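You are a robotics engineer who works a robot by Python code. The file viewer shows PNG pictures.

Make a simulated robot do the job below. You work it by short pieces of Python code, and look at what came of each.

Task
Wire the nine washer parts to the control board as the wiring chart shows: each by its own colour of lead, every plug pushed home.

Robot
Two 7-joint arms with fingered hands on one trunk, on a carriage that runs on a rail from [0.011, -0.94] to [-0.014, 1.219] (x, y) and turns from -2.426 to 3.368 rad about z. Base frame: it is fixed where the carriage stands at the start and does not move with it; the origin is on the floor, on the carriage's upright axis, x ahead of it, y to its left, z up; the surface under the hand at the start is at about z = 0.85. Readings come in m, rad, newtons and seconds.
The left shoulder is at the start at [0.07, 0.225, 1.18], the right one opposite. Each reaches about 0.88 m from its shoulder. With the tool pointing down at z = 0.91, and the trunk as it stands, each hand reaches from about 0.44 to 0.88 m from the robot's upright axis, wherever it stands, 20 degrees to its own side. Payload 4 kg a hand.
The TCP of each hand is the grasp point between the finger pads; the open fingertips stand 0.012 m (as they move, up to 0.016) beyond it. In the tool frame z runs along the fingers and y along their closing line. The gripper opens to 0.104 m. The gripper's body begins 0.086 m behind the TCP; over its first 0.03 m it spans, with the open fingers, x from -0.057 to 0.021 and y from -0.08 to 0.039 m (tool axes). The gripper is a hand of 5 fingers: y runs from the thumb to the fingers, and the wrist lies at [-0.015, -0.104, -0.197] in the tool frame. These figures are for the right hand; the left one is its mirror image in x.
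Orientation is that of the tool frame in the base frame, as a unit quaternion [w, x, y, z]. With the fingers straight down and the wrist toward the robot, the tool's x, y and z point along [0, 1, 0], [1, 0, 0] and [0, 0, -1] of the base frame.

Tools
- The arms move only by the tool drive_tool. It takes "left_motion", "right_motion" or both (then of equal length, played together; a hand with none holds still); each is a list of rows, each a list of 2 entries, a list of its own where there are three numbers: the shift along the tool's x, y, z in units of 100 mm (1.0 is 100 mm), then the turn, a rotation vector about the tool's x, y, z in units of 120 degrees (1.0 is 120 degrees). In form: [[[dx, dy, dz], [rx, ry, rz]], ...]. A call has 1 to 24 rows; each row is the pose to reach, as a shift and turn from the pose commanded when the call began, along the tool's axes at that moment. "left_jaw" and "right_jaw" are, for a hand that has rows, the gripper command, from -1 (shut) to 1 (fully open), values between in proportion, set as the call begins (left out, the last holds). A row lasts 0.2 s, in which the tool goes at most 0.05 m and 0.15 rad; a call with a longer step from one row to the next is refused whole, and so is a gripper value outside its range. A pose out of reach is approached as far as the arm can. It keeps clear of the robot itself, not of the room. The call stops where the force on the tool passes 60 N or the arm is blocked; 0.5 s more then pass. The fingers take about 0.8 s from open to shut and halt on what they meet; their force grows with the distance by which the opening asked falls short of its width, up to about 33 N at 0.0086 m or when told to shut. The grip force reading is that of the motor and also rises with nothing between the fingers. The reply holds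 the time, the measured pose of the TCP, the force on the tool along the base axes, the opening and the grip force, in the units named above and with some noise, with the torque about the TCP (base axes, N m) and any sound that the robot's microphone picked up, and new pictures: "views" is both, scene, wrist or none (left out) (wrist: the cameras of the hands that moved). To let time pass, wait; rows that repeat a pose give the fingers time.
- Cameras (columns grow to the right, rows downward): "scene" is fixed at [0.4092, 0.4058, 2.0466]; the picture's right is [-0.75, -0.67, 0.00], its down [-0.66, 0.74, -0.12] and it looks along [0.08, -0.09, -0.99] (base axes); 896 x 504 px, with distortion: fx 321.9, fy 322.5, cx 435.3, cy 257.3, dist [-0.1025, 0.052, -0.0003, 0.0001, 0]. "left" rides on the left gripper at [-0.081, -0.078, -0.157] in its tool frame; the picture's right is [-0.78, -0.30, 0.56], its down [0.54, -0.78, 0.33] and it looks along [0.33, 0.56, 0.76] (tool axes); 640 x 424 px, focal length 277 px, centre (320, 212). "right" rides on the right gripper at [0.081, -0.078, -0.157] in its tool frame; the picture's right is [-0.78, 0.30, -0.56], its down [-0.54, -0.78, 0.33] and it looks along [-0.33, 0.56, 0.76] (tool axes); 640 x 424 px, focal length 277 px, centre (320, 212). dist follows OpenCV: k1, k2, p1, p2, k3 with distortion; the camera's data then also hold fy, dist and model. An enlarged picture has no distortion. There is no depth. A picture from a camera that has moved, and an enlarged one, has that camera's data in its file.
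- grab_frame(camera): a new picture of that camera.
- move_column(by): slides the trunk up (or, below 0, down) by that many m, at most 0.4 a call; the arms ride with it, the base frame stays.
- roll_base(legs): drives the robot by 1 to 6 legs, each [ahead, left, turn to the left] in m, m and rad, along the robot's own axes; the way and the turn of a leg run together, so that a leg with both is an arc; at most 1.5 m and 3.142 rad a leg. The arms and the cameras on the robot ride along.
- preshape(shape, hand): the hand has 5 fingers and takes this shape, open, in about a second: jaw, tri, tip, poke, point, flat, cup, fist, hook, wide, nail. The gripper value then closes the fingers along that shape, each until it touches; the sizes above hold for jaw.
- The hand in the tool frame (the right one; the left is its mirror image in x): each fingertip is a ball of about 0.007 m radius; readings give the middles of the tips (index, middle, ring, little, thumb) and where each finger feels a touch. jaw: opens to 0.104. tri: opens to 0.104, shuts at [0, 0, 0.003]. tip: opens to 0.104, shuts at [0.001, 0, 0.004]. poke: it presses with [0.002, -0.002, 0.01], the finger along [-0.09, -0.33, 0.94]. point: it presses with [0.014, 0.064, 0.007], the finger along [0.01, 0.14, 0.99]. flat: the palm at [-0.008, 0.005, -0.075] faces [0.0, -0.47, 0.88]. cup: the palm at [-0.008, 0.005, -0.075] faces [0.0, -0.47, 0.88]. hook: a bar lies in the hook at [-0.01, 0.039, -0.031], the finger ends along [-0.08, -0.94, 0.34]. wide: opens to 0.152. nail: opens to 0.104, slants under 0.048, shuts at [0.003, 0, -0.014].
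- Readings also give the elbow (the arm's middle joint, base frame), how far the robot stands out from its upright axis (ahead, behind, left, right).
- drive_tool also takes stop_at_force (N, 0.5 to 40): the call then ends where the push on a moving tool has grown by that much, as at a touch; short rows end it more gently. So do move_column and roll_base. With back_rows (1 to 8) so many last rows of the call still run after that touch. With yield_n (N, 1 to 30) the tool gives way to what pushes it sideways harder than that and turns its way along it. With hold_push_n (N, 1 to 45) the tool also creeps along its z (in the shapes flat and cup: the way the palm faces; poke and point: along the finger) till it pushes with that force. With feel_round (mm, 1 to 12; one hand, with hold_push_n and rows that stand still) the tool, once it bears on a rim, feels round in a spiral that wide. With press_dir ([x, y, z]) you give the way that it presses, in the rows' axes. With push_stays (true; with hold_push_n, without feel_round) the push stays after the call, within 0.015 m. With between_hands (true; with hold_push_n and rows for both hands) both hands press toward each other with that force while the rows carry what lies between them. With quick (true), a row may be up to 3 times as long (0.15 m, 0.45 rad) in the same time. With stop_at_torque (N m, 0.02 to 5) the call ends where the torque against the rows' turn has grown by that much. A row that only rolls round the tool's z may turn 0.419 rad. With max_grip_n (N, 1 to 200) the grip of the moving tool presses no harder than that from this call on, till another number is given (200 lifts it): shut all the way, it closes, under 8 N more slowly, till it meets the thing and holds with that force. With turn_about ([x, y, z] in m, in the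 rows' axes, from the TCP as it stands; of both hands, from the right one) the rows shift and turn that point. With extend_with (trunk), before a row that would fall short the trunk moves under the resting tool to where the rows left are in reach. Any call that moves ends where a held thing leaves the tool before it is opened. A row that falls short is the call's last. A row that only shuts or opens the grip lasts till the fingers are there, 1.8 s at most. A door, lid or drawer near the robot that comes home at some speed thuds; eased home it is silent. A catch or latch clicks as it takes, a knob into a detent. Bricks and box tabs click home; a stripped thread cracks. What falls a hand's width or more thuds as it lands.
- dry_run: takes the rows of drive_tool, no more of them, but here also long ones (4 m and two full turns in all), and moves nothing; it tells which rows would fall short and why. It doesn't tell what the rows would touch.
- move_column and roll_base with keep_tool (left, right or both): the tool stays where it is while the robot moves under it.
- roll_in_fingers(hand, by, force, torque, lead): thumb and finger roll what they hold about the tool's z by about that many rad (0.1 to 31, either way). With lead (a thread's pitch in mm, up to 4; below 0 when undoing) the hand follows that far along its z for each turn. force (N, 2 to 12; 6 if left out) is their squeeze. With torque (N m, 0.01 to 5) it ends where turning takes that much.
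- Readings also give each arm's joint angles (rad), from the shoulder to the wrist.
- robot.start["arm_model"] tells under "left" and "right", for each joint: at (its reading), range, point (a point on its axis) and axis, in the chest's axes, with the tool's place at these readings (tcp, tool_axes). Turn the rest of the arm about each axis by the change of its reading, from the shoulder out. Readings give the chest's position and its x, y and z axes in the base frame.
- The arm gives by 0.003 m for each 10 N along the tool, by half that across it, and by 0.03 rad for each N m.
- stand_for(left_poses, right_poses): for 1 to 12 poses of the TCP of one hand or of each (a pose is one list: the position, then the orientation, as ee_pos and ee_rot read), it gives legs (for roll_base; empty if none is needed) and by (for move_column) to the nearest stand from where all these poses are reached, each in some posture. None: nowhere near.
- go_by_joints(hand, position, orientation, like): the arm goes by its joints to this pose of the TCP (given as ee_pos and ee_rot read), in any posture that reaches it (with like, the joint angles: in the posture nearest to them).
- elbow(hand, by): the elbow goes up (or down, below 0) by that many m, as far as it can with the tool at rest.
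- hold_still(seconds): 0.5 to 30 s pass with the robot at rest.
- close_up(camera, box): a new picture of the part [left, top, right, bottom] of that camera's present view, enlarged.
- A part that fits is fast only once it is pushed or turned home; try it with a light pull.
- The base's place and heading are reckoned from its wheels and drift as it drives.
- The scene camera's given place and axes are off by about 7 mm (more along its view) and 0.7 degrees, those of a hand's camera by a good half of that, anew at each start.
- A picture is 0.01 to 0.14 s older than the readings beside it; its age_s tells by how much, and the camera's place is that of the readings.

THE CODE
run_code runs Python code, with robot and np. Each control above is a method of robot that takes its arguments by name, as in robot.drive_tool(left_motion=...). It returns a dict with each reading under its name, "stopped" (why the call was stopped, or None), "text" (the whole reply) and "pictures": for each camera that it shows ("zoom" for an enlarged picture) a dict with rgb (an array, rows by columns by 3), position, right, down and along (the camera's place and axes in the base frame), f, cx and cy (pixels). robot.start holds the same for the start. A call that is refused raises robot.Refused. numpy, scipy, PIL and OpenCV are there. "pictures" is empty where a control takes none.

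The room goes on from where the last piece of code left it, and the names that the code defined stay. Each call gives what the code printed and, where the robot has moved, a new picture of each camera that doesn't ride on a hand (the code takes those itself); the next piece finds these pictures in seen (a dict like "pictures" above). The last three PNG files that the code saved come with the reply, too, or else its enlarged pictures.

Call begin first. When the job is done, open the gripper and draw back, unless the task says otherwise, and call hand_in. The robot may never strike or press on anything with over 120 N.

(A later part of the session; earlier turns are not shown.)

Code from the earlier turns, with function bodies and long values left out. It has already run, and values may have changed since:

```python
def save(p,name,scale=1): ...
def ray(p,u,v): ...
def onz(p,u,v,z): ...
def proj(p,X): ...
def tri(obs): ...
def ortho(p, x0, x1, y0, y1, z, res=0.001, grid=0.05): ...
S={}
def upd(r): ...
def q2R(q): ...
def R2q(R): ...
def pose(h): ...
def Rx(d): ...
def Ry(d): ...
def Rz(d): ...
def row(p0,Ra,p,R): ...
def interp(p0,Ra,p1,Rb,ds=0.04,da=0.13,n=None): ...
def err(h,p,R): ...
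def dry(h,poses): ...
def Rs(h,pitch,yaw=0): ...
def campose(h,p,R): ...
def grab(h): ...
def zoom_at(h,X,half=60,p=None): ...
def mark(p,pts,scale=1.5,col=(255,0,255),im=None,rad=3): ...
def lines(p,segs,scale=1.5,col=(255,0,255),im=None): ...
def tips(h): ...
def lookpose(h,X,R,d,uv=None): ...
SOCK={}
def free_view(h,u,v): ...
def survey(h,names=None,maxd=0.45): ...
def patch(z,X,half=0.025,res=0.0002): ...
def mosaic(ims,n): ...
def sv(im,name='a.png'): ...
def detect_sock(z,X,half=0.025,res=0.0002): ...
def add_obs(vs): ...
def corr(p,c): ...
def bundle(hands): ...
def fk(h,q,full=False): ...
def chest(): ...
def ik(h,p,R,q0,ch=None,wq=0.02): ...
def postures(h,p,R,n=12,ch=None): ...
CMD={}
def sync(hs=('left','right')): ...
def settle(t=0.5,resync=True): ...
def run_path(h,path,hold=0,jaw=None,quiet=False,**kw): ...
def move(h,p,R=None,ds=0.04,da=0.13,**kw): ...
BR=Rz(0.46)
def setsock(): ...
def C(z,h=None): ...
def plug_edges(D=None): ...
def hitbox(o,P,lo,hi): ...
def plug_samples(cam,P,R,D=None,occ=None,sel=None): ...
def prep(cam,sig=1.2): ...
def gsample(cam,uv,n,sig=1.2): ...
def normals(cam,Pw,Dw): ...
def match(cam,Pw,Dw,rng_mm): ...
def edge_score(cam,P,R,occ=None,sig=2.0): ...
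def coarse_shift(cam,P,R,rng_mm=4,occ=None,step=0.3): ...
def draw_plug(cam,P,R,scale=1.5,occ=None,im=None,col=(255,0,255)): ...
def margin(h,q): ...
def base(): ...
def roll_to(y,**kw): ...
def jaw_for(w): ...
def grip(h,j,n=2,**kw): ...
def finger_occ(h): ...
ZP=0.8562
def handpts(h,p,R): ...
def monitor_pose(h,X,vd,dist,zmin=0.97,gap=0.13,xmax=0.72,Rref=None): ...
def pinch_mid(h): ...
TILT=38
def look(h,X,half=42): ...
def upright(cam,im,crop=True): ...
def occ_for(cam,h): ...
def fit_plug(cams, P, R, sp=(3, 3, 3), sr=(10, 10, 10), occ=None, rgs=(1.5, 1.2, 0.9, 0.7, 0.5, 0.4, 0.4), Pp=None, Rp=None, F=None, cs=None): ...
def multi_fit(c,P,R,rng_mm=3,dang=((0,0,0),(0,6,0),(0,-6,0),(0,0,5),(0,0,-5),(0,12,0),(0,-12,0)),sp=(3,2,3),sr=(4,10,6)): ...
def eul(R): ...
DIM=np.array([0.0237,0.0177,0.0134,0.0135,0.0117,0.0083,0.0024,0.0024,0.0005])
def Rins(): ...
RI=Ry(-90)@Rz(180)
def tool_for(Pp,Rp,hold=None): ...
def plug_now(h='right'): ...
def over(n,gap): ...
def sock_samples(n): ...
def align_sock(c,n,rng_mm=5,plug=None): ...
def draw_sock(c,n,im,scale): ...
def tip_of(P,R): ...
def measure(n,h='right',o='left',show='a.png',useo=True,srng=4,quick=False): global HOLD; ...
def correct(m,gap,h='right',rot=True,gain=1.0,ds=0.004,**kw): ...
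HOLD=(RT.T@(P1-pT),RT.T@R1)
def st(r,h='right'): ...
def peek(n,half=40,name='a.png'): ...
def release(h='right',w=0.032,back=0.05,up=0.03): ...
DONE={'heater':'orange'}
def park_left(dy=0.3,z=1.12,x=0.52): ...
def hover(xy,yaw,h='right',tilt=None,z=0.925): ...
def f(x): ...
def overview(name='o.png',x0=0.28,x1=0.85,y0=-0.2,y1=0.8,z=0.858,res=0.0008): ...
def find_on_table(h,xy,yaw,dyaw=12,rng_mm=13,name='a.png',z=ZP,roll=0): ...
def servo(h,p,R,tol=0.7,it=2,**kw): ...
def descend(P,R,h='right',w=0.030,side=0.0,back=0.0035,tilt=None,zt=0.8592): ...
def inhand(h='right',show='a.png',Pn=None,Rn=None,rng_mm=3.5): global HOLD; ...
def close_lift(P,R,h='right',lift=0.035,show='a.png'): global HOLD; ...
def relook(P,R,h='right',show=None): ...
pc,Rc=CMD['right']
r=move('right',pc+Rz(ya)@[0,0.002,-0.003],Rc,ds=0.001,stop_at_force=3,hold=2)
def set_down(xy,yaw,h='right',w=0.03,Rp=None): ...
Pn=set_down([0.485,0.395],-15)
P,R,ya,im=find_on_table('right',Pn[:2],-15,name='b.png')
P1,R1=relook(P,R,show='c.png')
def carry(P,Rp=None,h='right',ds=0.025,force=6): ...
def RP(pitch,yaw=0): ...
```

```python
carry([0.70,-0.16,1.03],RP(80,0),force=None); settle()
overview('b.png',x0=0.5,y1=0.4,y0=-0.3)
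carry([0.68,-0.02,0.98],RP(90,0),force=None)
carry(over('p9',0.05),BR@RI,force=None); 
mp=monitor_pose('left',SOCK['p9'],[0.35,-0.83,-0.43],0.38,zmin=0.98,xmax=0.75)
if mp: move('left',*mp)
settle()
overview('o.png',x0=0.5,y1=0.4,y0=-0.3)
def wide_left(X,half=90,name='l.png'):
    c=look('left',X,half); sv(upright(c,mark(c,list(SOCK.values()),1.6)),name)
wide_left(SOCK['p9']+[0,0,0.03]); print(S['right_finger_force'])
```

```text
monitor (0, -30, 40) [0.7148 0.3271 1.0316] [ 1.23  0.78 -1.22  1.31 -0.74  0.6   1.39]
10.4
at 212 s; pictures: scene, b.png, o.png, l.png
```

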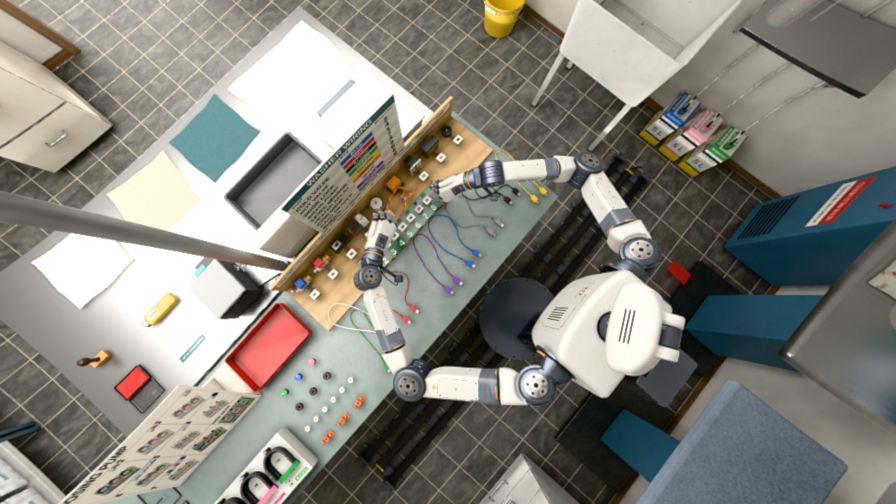

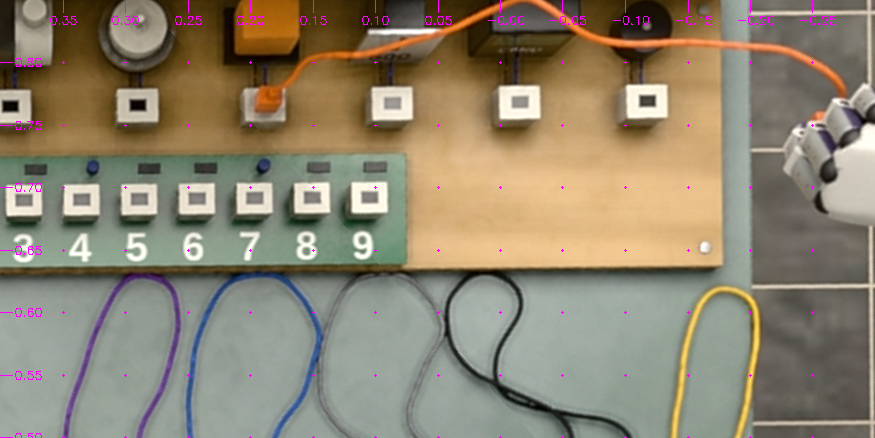

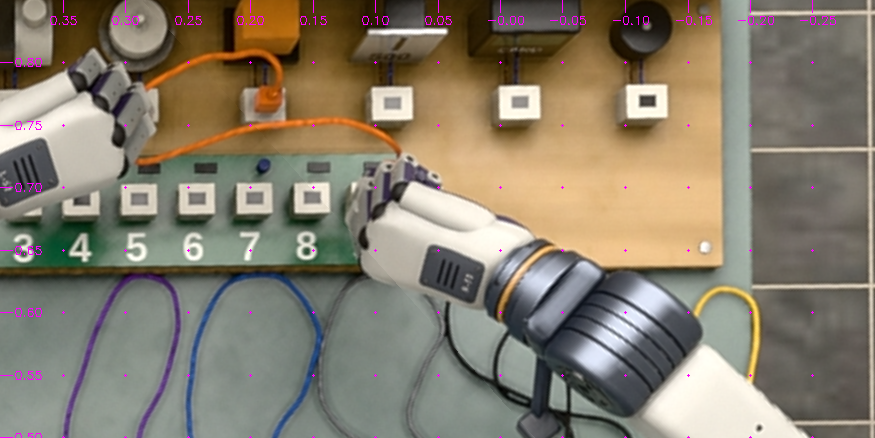

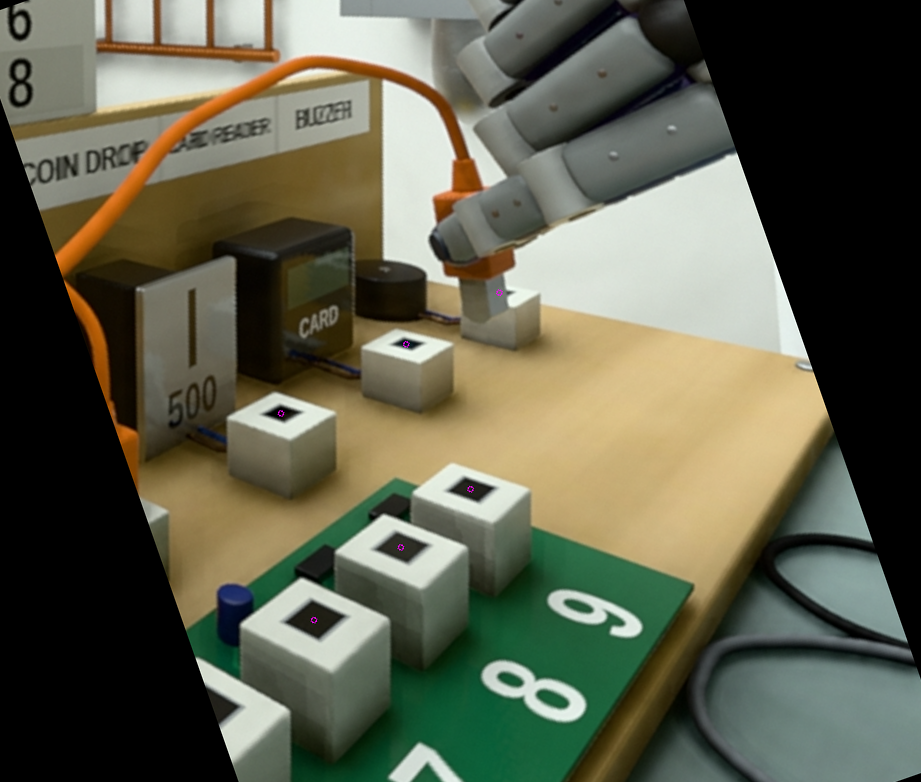

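```python
def firm(h='right',N=24):
    for i in range(4):
        if S[h+'_finger_force']>0.8*N: break
        grip(h,-1,n=4,max_grip_n=N)
    print('grip',S[h+'_finger_force'],S[h+'_gripper_width'])
def align(n,h='right',o='left',useo=True):
    firm(h); inhand(h,show=None)
    p,R=tool_for(over(n,0.011),BR@RI); r=move(h,p,R,ds=0.008,stop_at_force=4); settle(resync=False)
    m=measure(n,h,o,show='b.png',useo=useo)
    if r['stopped'] or np.abs(m['e'][:2]).max()>6 or np.abs(m['ea']).max()>8: print('CHECK'); return m
    correct(m,0.005,h); settle(resync=False); m=measure(n,h,o,quick=True,useo=useo)
    return m
n='p9'; m=align(n)
```

```text
grip 11.0 0.0132
in hand: ball in plug frame mm [-1.2  1.7  4.5] axis in tool [ 0.838 -0.021  0.545] wide [ 0.011 -0.998 -0.056] {'n': 71, 'of': 87, 'rms': 0.086, 'sc': 51.6} w 0.0132 11.0
p9 tip off mm [-4.32 -2.85 10.1 ] ang [0.8 0.8 2.1] {'n': 141, 'of': 146, 'rms': 0.083, 'sc': 104.0, 't': np.float64(-0.5)} sock [([-0.0, 0.1, 0.3], 0.2), ([-0.2, -0.2, -0.2], 0.19)]
p9 tip off mm [-0.28 -0.59  4.54] ang [ 0.1 -0.2 -0. ] {'n': 136, 'of': 148, 'rms': 0.08, 'sc': 99.2, 't': np.float64(1.0)} sock [([-0.2, -0.1, -1.5], 0.2), ([-0.2, -0.2, 0.0], 0.15)]
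at 220 s; pictures: scene, b.png, a.png
```

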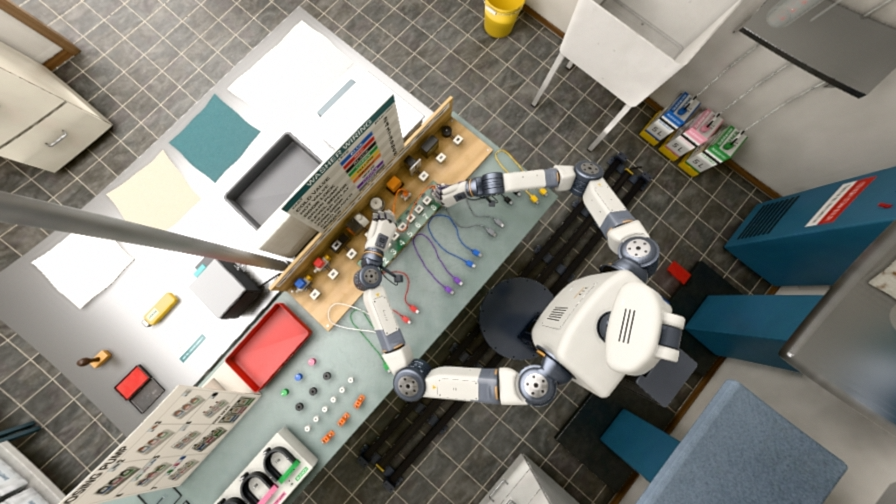

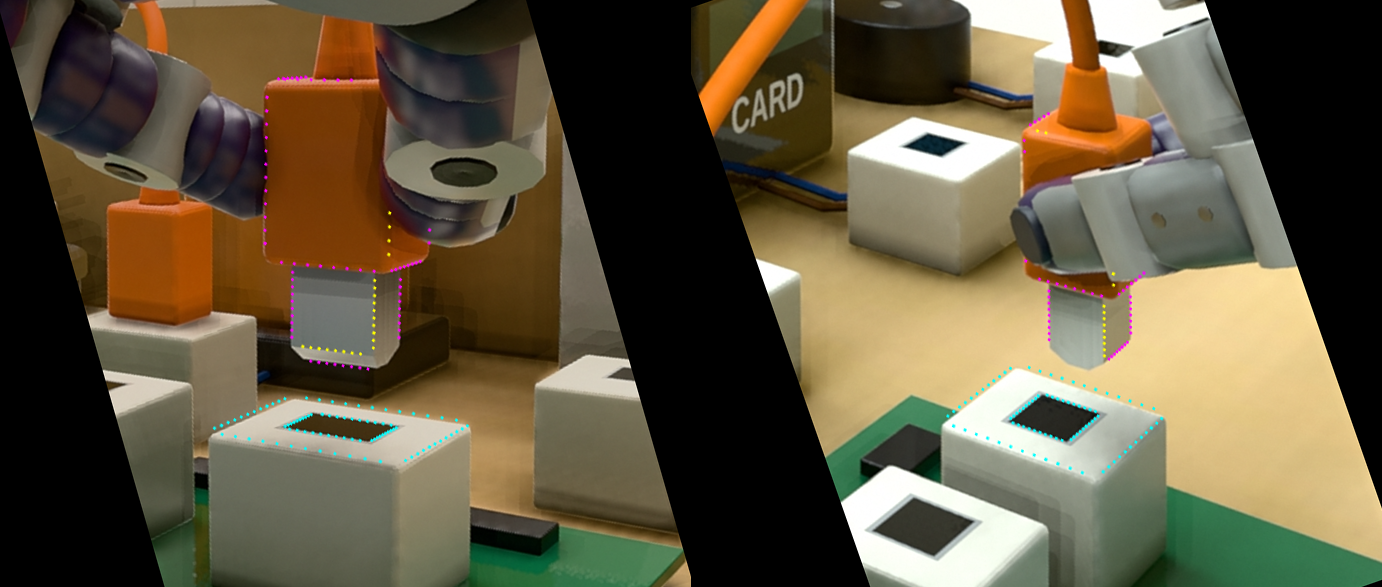

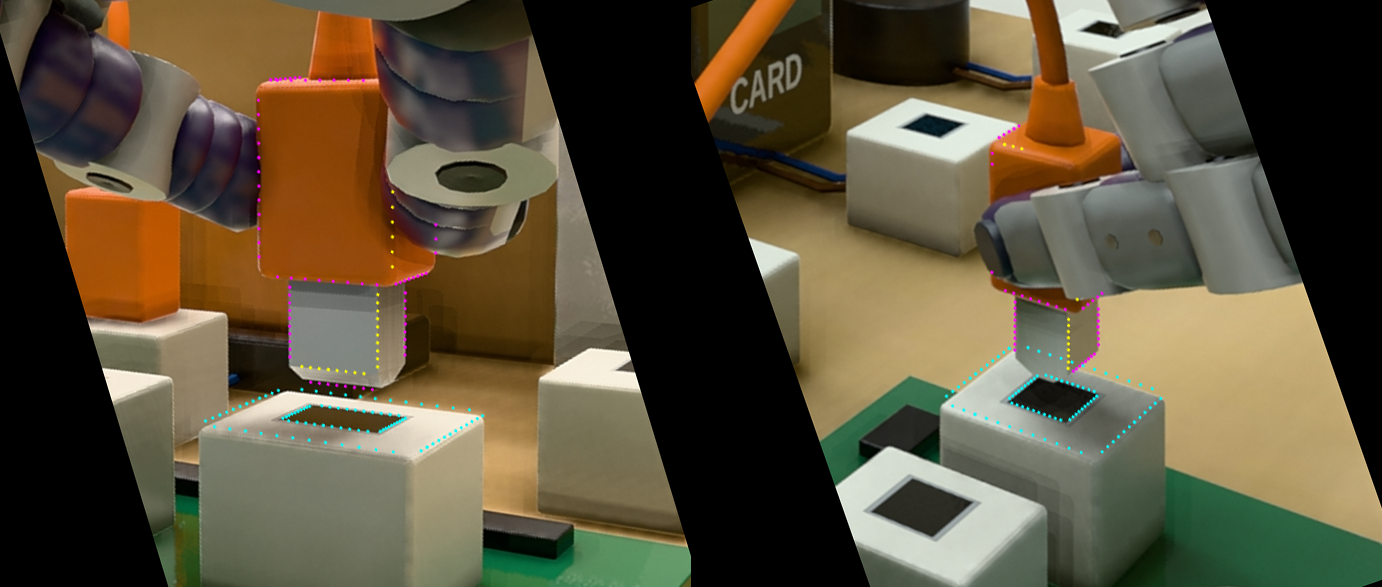

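```python
_ss=sock_samples
def sock_samples(n):
    Pw,Dw,w,kind=_ss(n); Pw[kind==2,2]-=0.0006; return Pw,Dw,w,kind
def heard(r): return [l for l in r['text'].split('\n') if l.startswith('heard')]
def insert(m,n,h='right'):
    r=correct(m,0.0015,h,rot=False,ds=0.002); z0=pose(h)[0][2]; pc,Rc=CMD[h]
    r=move(h,pc-[0,0,0.016],Rc,ds=0.001,stop_at_force=5,hold=2,quiet=True); s1=z0-pose(h)[0][2]; st(r,h); print('entered',round(s1*1000-1.5,1))
    if s1<0.0065: print('NOT IN'); return False
    snap=bool(heard(r)); pc,Rc=CMD[h]
    r=move(h,pc-[0,0,0.013],Rc,ds=0.001,stop_at_force=18,hold=2,quiet=True); st(r,h); print('total',round((z0-pose(h)[0][2])*1000-1.5,1),r['stopped'])
    return snap or bool(heard(r))
ok=insert(m,n); print(ok); peek(n);
```

```text
pos [0.6796, 0.1123, 0.9108] F [-0.3, -0.8, 0.6] None M [-0.01, -0.01, 0.02] w 0.0109 23.7 []
entered 8.9
OFF right [-0.1  1.2  8.9] [ 0.3107 -0.7648  0.1641]
pos [0.6795, 0.1135, 0.9067] F [-2.1, -2.9, 12.4] [-2.33, -2.96, 12.98] M [-0.05, -0.03, 0.0] w 0.0114 23.9 []
total 13.0 None
False
at 228 s; pictures: scene, a.png
```

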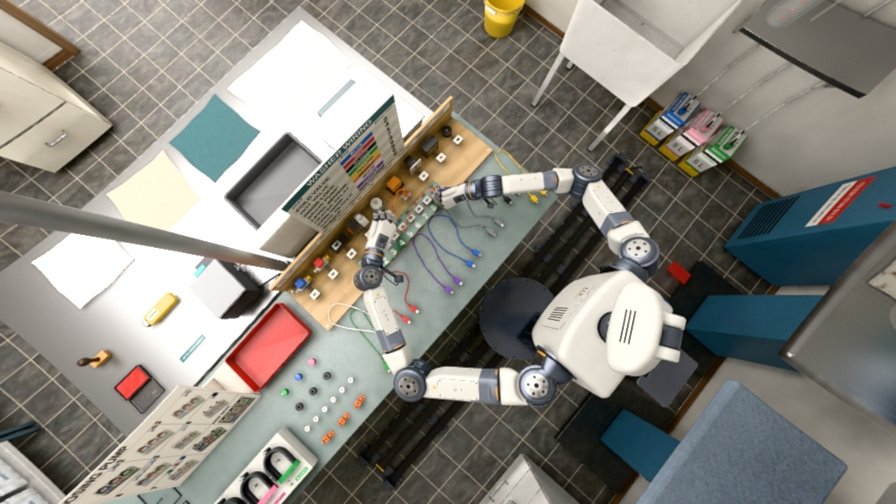

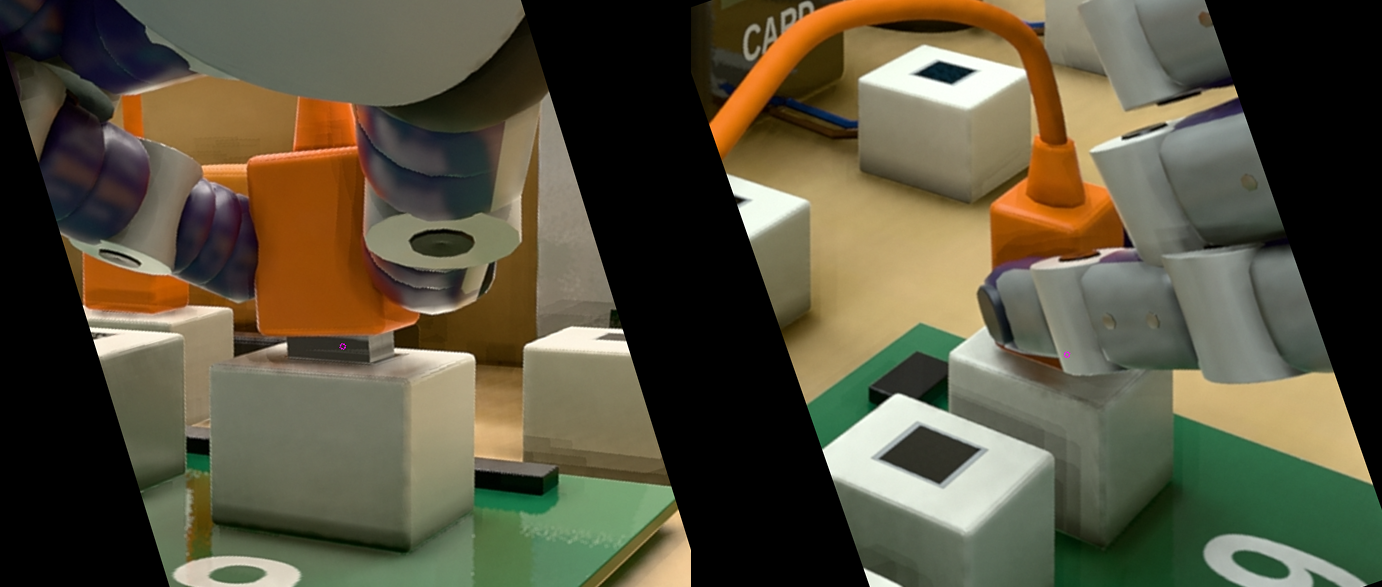

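```python
def rel(h,d,ds=0.001,**kw):
    pc,Rc=CMD[h]; return run_path(h,interp(pc,Rc,pc+np.array(d),Rc,ds),**kw)
r=rel('right',[-0.0007,-0.0015,0],hold=2); st(r)
r=rel('right',[0,0,-0.006],stop_at_force=11,hold=2); st(r); print(r['stopped'])
peek(n);
```

```text
pos [0.6797, 0.1127, 0.9036] F [0.2, -2.2, 10.0] [-0.09, -2.24, 9.59] M [-0.07, -0.02, 0.02] w 0.0113 24.2 []
pos [0.6803, 0.1116, 0.9036] F [-0.6, -2.3, 17.3] [-0.25, -0.98, 16.99] M [0.02, -0.03, -0.06] w 0.0113 24.4 []
None
at 231 s; pictures: scene, a.png
```

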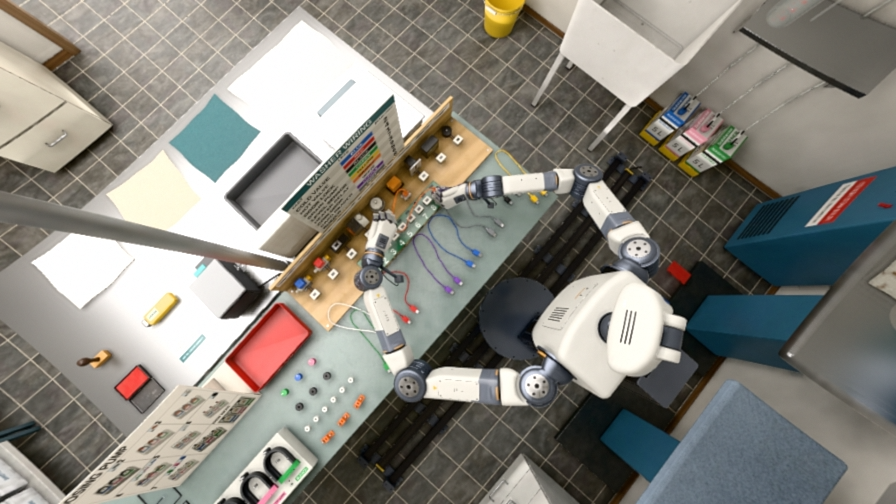

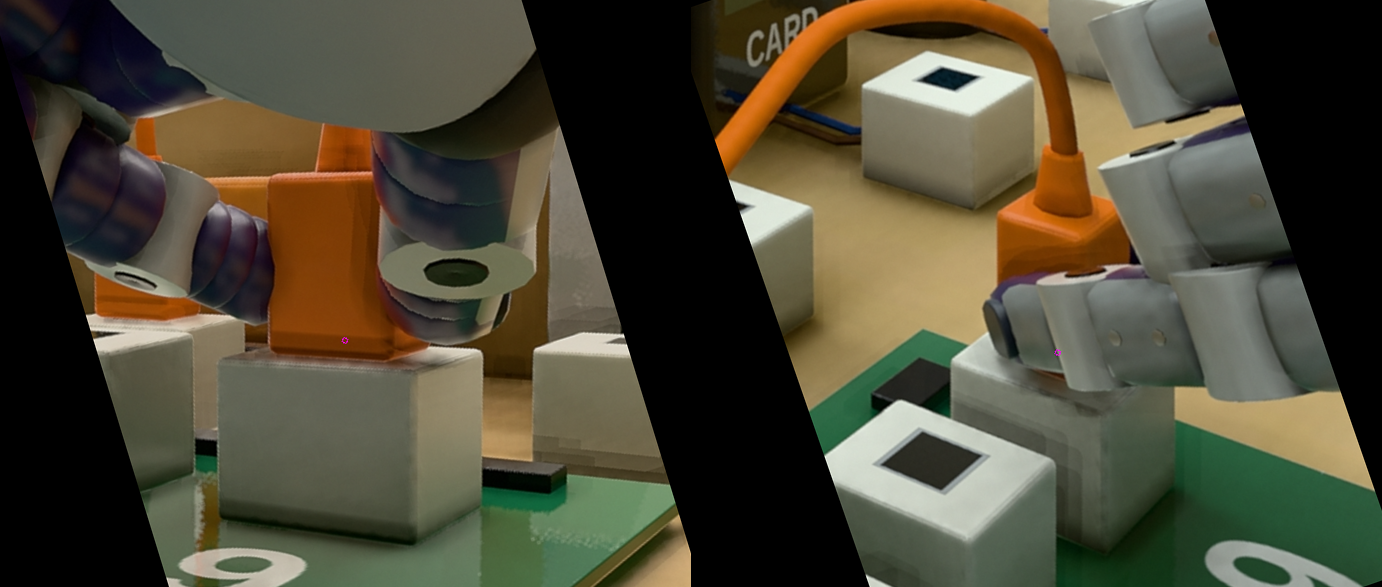

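```python
def fz(r,h='right'): return (r.get(h+'_mean force') or r[h+'_wrist_force'])[2]
def unload(h='right',target=0.5,maxit=8):
    r=rel(h,[0,0,0],hold=2)
    for i in range(maxit):
        f=fz(r,h)
        if f<target+0.7: break
        r=rel(h,[0,0,min(0.006,max(0.0008,(f-target)*0.00055))],ds=0.002,hold=3); print('  unload',r[h+'_ee_pos'][2],fz(r,h),heard(r))
    return r
r=unload(target=-3.0); peek(n);
```

```text
unload 0.9036 8.98 []
  unload 0.905 3.01 []
  unload 0.9054 -1.01 []
  unload 0.9048 -1.26 []
  unload 0.905 -2.31 []
at 238 s; pictures: scene, a.png
```

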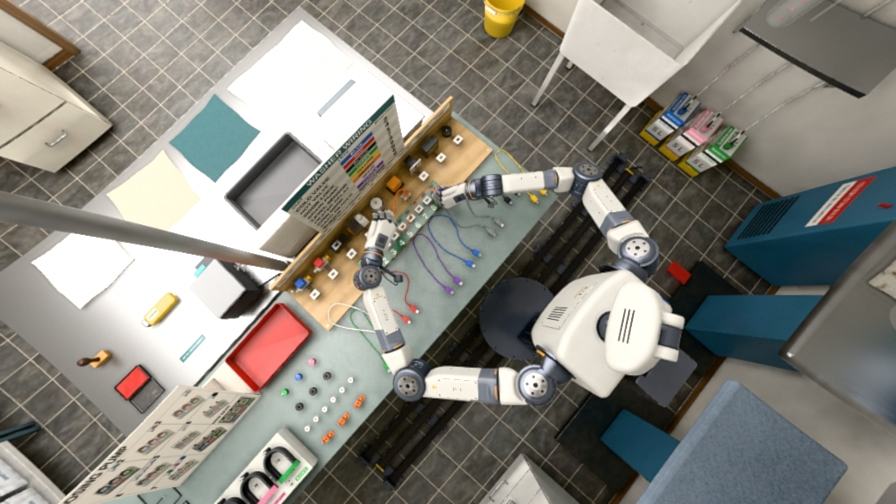

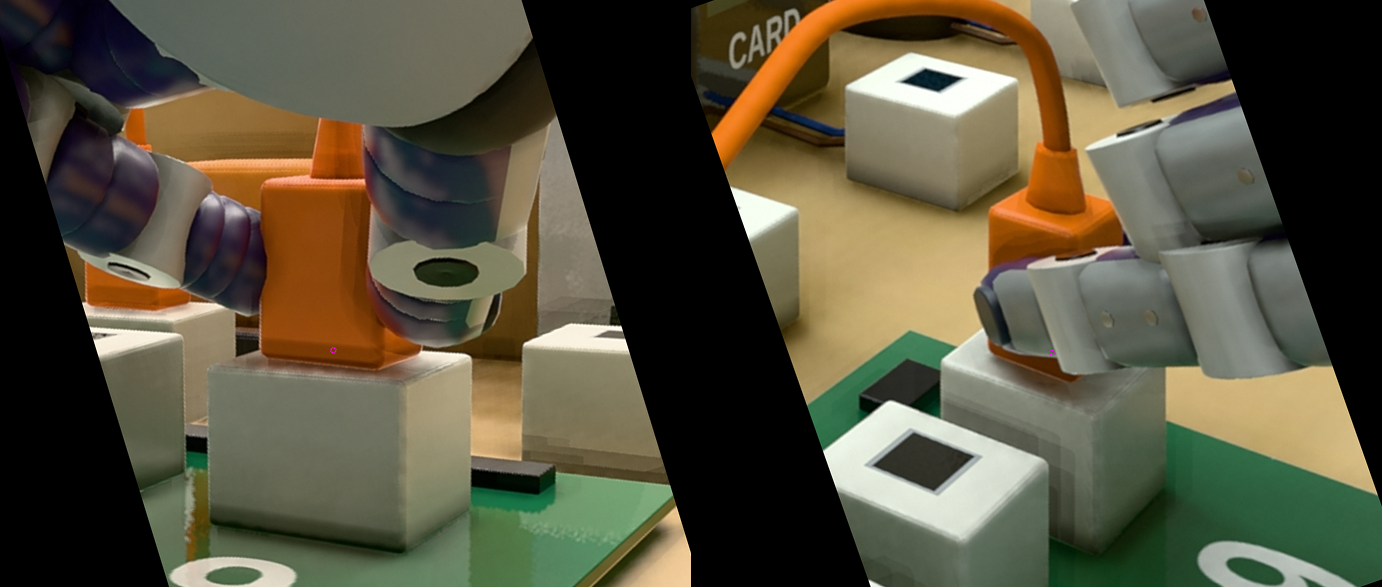

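```python
def release(h='right',w=0.030,back=0.05,up=0.03):
    r=grip(h,jaw_for(w),n=4); settle()
    pc,Rc=CMD[h]; r=move(h,pc-Rc[:,2]*0.025,Rc,ds=0.005,stop_at_force=4)
    if r['stopped']: return r
    pc,Rc=CMD[h]; r=move(h,pc-Rc[:,2]*(back-0.025)+[0,0,up],Rc,ds=0.01,stop_at_force=4); settle(); return r
def seat(n,h='right',rng=3):
    # gap between plug body and socket top, from one camera
    X=SOCK[n]+[0,0,DIM[0]/2]; c=look(h,SOCK[n]+[0,0,0.006],36); R=BR@RI
    c['occ']=[(SOCK[n]+[0,0,-0.0085],0.0105)]
    Pw,Dw,w,kind=sock_samples(n); top=(0.0235,0.028) if n[0]=='p' else (0.0255,0.032)
    d,sc=align_sock(c,n,rng,(X,R))
    P,sc2=coarse_shift(c,X,R,2,c['occ']); P,R1,info=fit_plug([c],P,R,sp=(3,0.3,0.3),sr=(2,2,2),Pp=X,rgs=(1,0.7,0.5,0.4))
    print(n,'seat: plug offset mm',((P-X)*1000).round(1),info,round(float(sc),2))
    return upright(c,draw_sock(c,n,draw_plug(c,P,R1,1.0,c['occ']),1.0))
rel('right',[0,0,-0.002],hold=1); release(); DONE['p9']='orange'
sv(mosaic([seat('p9','right'),seat('p9','left'),seat('heater','right')],3))
move('right',[0.58,0.0,1.08],Rs('right',25)); park_left(); settle(); overview(); wide_left(SOCK['level'],90)
```

```text
p9 seat: plug offset mm [ 0.1 -0.   0.1] {'n': 60, 'of': 77, 'rms': 0.092, 'sc': 42.4} 0.15
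p9 seat: plug offset mm [-0.4 -0.2  0.8] {'n': 59, 'of': 69, 'rms': 0.075, 'sc': 46.3} 0.12
heater seat: plug offset mm [ 0.1 -0.2  0.4] {'n': 56, 'of': 68, 'rms': 0.108, 'sc': 39.9} 0.18
at 250 s; pictures: scene, a.png, o.png, l.png
```

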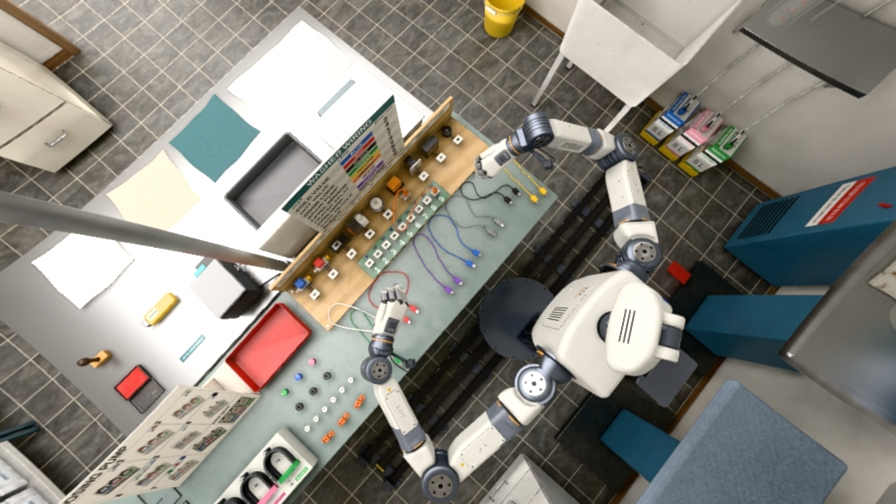

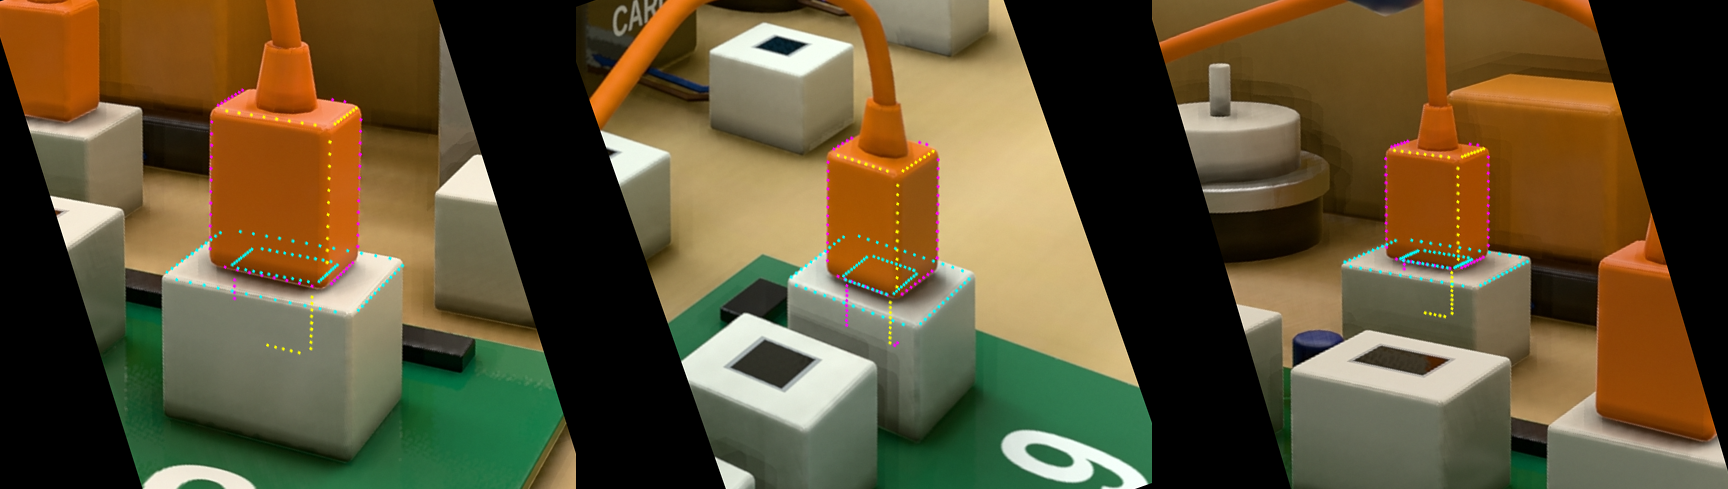

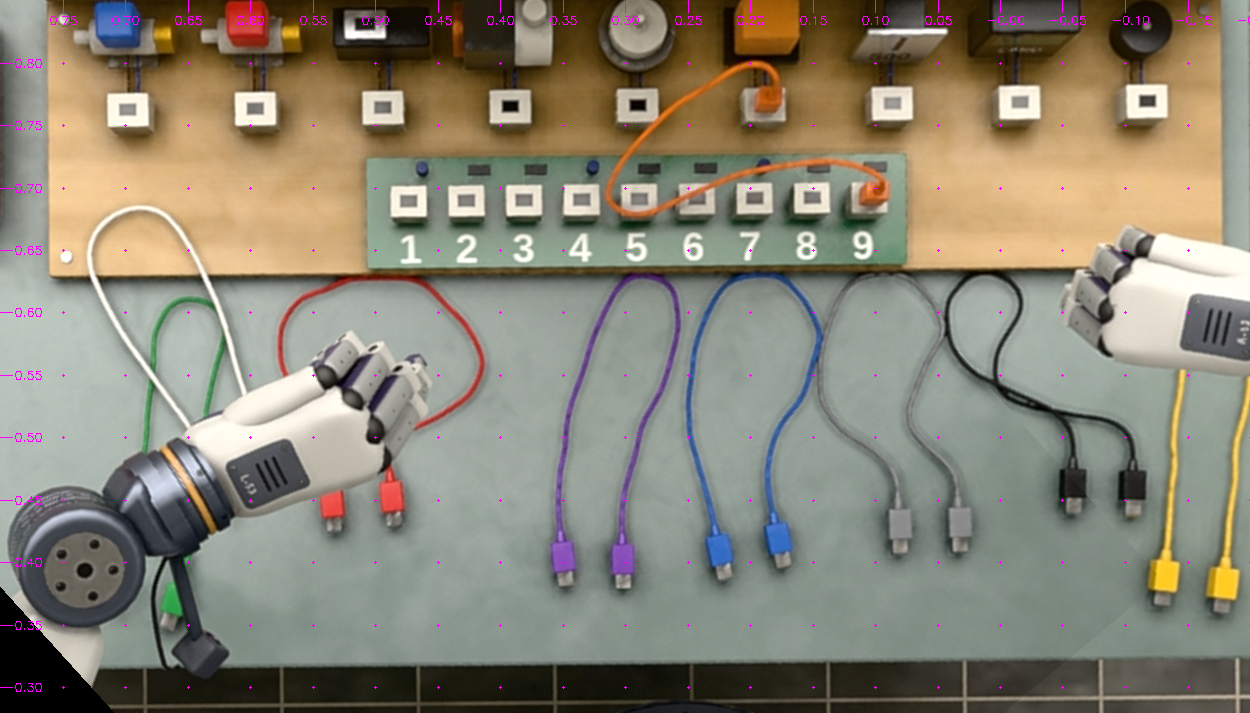

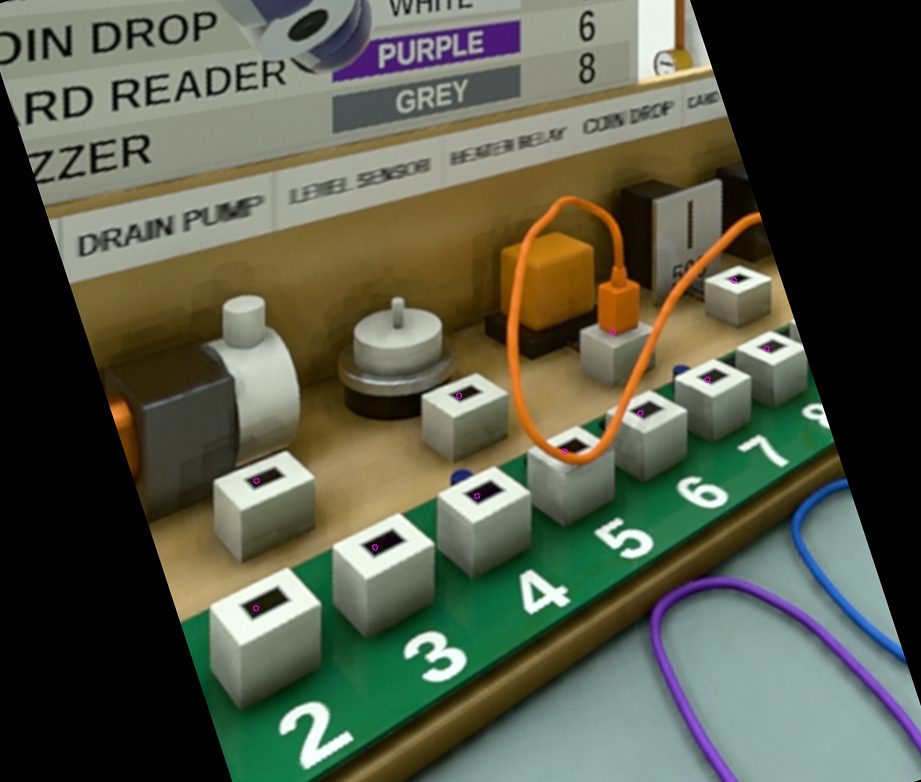

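```python
def pick(xy,yaw,h='right',w=0.030,side=0.0,tilt=None,dyaw=12):
    r=hover(xy,yaw,h,tilt)
    if r['stopped']: return False
    P,R,ya,im=find_on_table(h,xy,yaw,dyaw=dyaw,name='b.png')
    return grasp(P,R,h,w,side,tilt,im) if LASTQ[0]>=0.8 else (print('POOR FIT',LASTQ) or False)
def grasp(P,R,h='right',w=0.030,side=0.0,tilt=None,im=None):
    bz=descend(P,R,h,w,side,tilt=tilt); P1,R1=relook(P,R,h,show='b.png'); pT,RT=pose(h); d=R1.T@(pT+RT@pinch_mid(h)-P1)*1000
    globals()['LASTP']=(P1,R1)
    if bz>0.8612 or abs(d[1])>4 or not(-7<d[0]<1): print('NOT CLOSING'); return False
    im2=close_lift(P1,R1,h,show=None); sv(mosaic([im2] if im is None else [im,im2],2),'b.png')
    return 0.008<S[h+'_gripper_width']<0.018
_fot=find_on_table; LASTQ=[0]
_fp=fit_plug
def find_on_table(h,xy,yaw,**kw):
    import io,contextlib,re
    buf=io.StringIO()
    with contextlib.redirect_stdout(buf): out=_fot(h,xy,yaw,**kw)
    s=buf.getvalue(); print(s,end=''); LASTQ[0]=int(re.search(r"'n': (\d+)",s).group(1))/100
    return out
roll_to(0.04)
ok=pick([0.388,-0.130],0); print(ok,S['right_elbow'])
```

```text
plug [ 0.3876 -0.1323  0.8564] yaw -6.9 [173.1   0.3   0.6] {'n': 105, 'of': 111, 'rms': 0.062, 'sc': 72.9} 0.147
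ball mid - plug (along back, side, up) mm [ 6.  -0.2  3.6] ballz 0.8601 True touch [4] [-0.4, -0.4, 1.4]
relook: ball in plug frame [-6.1 -1.2  2.5] moved [-0.3 -1.3  1.1] {'n': 101, 'of': 114, 'rms': 0.068, 'sc': 72.2}
in hand: ball in plug frame mm [-8.4  1.9  4.4] axis in tool [ 0.766 -0.015  0.643] wide [-0.011 -1.    -0.011] {'n': 88, 'of': 98, 'rms': 0.073, 'sc': 65.1} w 0.0122 10.4
True [0.25, -0.4382, 1.0557]
at 268 s; pictures: scene, b.png
```

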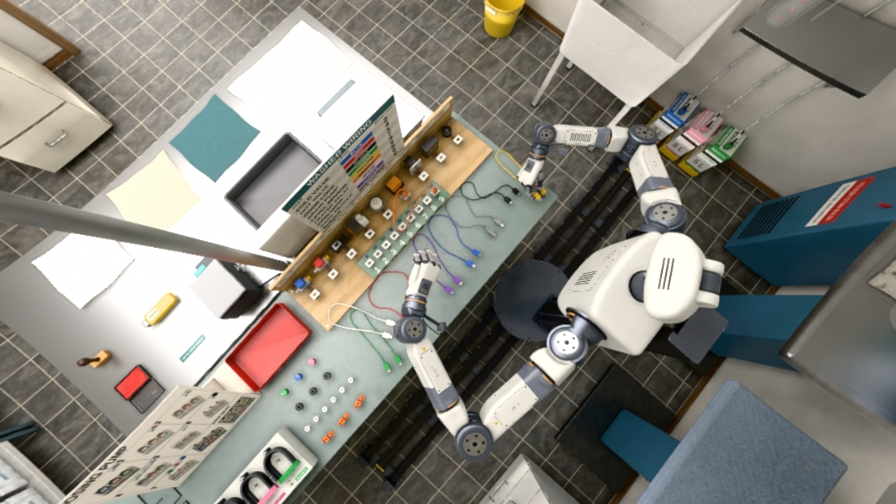

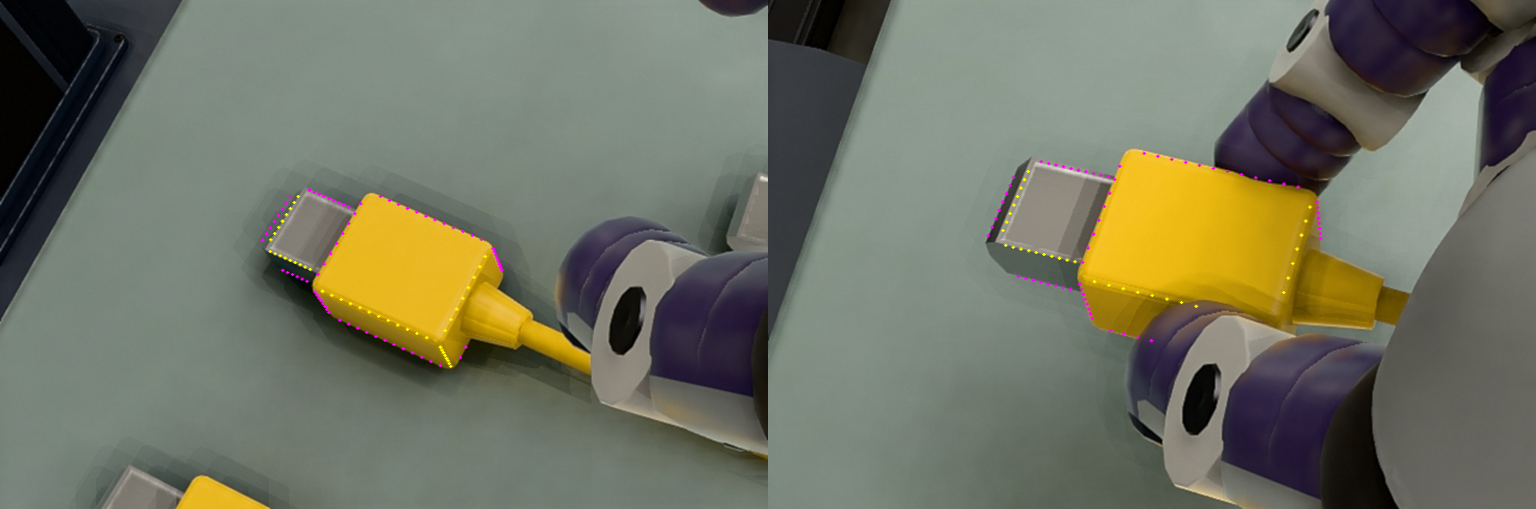

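```python
carry([0.39,-0.11,0.96],force=None); carry([0.385,0.132,0.95],RP(0,-10),force=None)
Pn=set_down([0.385,0.132],-10); print(Pn)
move('right',[0.42,-0.05,1.08],Rs('right',-10)); settle(); overview(y0=-0.3,y1=0.6)
```

```text
[0.3843 0.1308 0.8546]
at 283 s; pictures: scene, o.png
```

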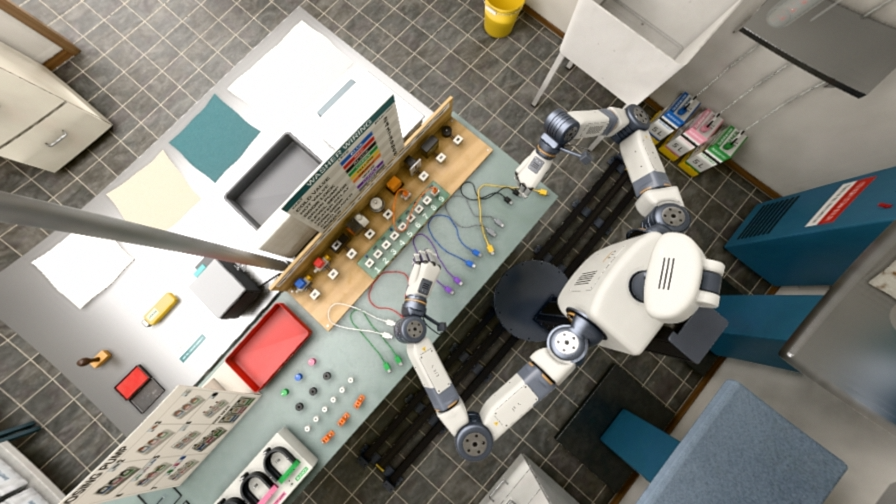

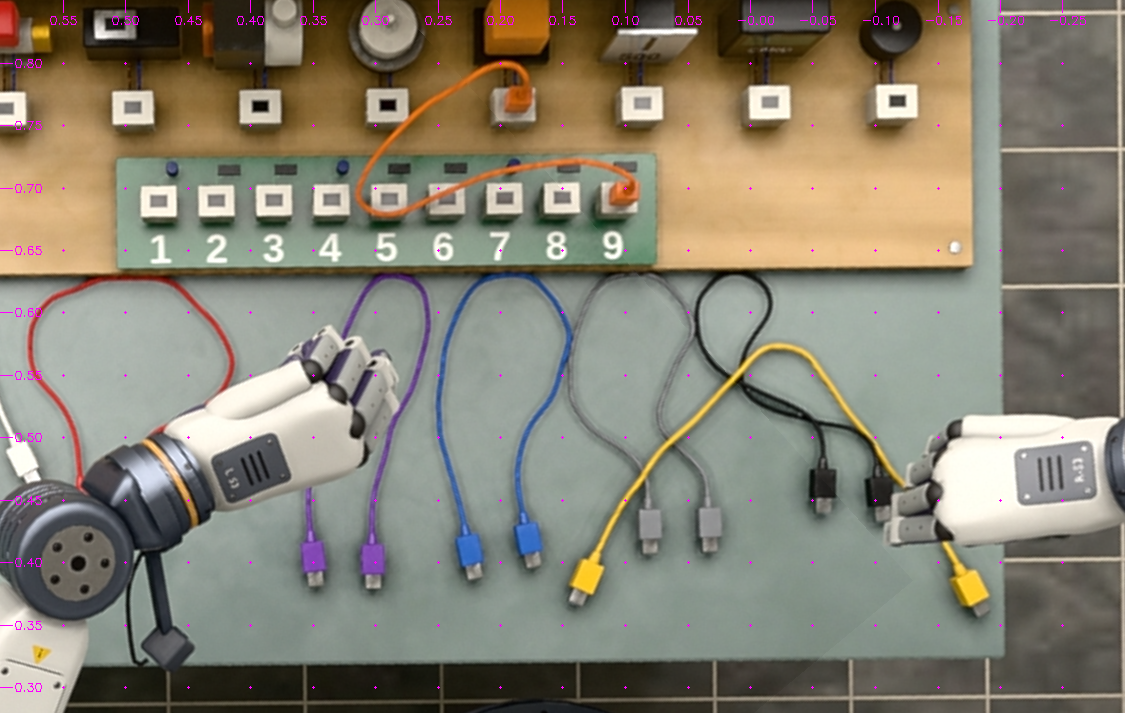

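```python
def grasp(P,R,h='right',w=0.030,side=0.0,tilt=None,im=None):
    bz=descend(P,R,h,w,side,back=0.002,tilt=tilt)
    for i in range(3):
        P,R=relook(P,R,h,show='b.png'); pT,RT=pose(h); d=R.T@(pT+RT@pinch_mid(h)-P)*1000
        globals()['LASTP']=(P,R)
        if (abs(d[0]+2.2)<1.5 and abs(d[1]+0.3)<2.5) or i==2 or bz>0.8615: break
        dd=R@np.array([-2.2-d[0],-0.3-d[1],0])/1000; dd[2]=0
        rel(h,[0,0,0.004],ds=0.004); rel(h,dd,ds=0.003); r=rel(h,[0,0,-0.010],stop_at_force=2.5,quiet=True); bz=(pose(h)[0]+pose(h)[1]@pinch_mid(h))[2]
    if bz>0.8612 or abs(d[1])>4 or not(-5.5<d[0]<1): print('NOT CLOSING',bz); return False
    im2=close_lift(P,R,h,show=None); sv(mosaic([im2] if im is None else [im,im2],2),'b.png')
    return 0.008<S[h+'_gripper_width']<0.018
def reach(xy,yaw,h='right'):
    R=Rs(h,-TILT,yaw); t=dry(h,[([xy[0]+0.05,xy[1],1.03],R),([xy[0]+0.05,xy[1],0.925],R),([xy[0],xy[1],0.862],R)])['text'].split('\n')[0]; print(t); return t.startswith('every')
if reach([0.378,-0.175],30): ok=pick([0.378,-0.175],30); print(ok,S['right_elbow'],S['right_joint angles'])
```

```text
every row is in reach
plug [ 0.3777 -0.1781  0.8564] yaw 26.9 [-153.1    1.     0.8] {'n': 108, 'of': 114, 'rms': 0.07, 'sc': 74.3} 0.127
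ball mid - plug (along back, side, up) mm [3.2 1.2 3.9] ballz 0.8603 True touch [0, 4] [-0.8, -0.4, 1.4]
relook: ball in plug frame [-2.9 -1.6  3.6] moved [ 0.5 -0.3  0.3] {'n': 93, 'of': 110, 'rms': 0.068, 'sc': 65.8}
in hand: ball in plug frame mm [-2.7  1.5  2.6] axis in tool [ 0.762 -0.039  0.647] wide [-0.024 -0.999 -0.031] {'n': 78, 'of': 87, 'rms': 0.09, 'sc': 55.1} w 0.013 10.8
True [0.3052, -0.4108, 1.0959] [1.176, 0.799, -1.429, 1.557, 2.121, -1.772, -1.026]
at 298 s; pictures: scene, b.png
```

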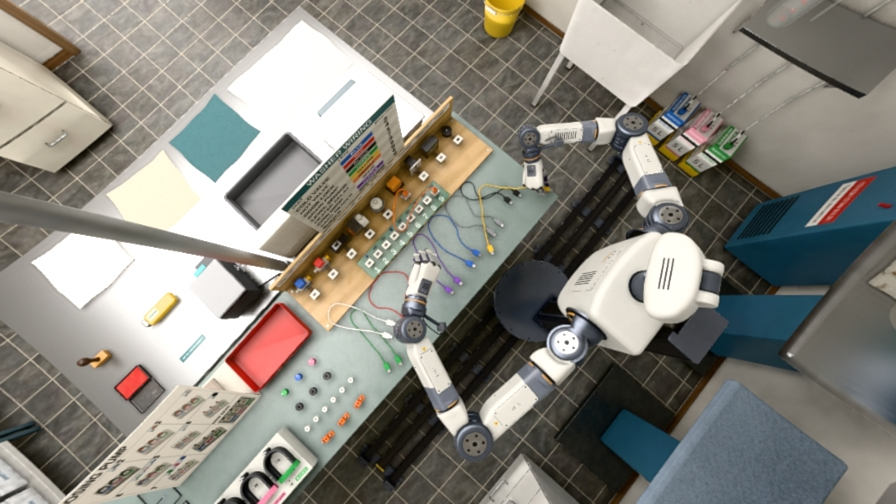

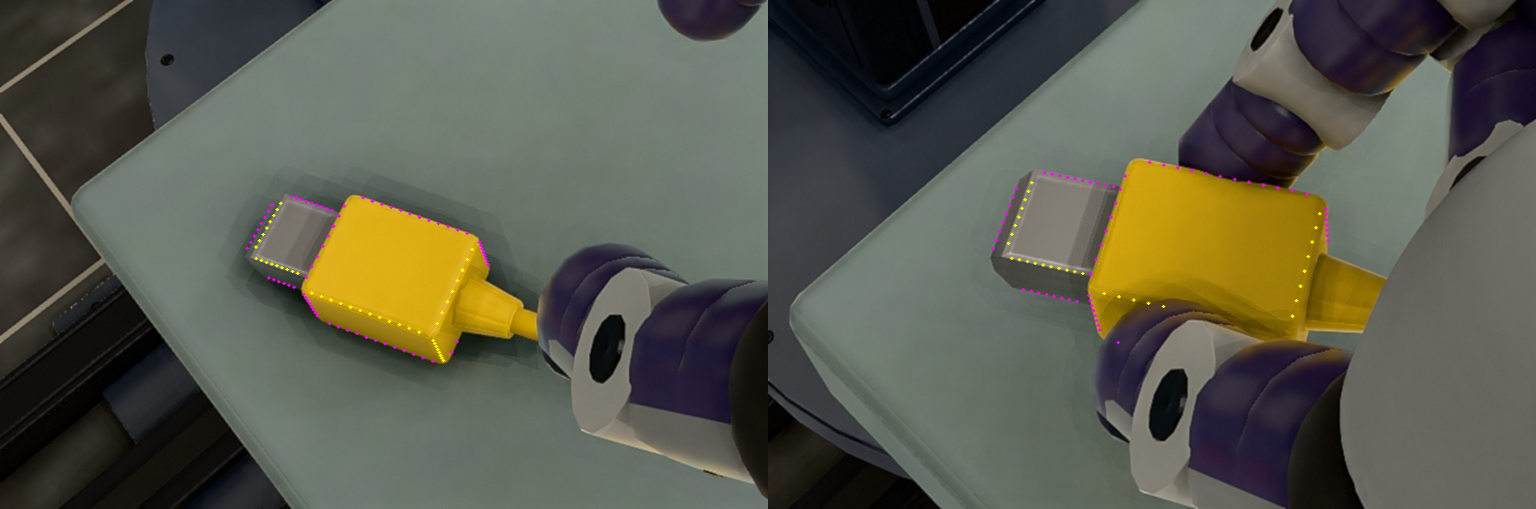

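```python
carry([0.44,-0.12,1.06],RP(15,10),force=None)
roll_to(0.42)
carry([0.60,0.32,1.05],RP(70,0),force=None)
n='level'; carry(over(n,0.07),BR@RI,force=None)
def watch(n,vd=None,dist=0.38):
    vd=vd or ([0.35,-0.83,-0.43] if n[0]=='p' else [0.5,-0.75,-0.43])
    mp=monitor_pose('left',SOCK[n],vd,dist,zmin=0.98,xmax=0.75)
    if mp:
        pc,Rc=CMD['left']; move('left',[mp[0][0]-0.03,mp[0][1],max(pc[2],mp[0][2]+0.03)],mp[1]); move('left',*mp,ds=0.02)
    settle()
watch(n); overview(y0=-0.1,y1=0.7); wide_left(SOCK[n]+[-0.02,0,0.04],100)
```

```text
monitor (0, -30, 40) [0.7314 0.4771 1.0256] [ 1.31  0.57 -1.35  1.25 -0.79  0.44  1.48]
at 312 s; pictures: scene, o.png, l.png
```

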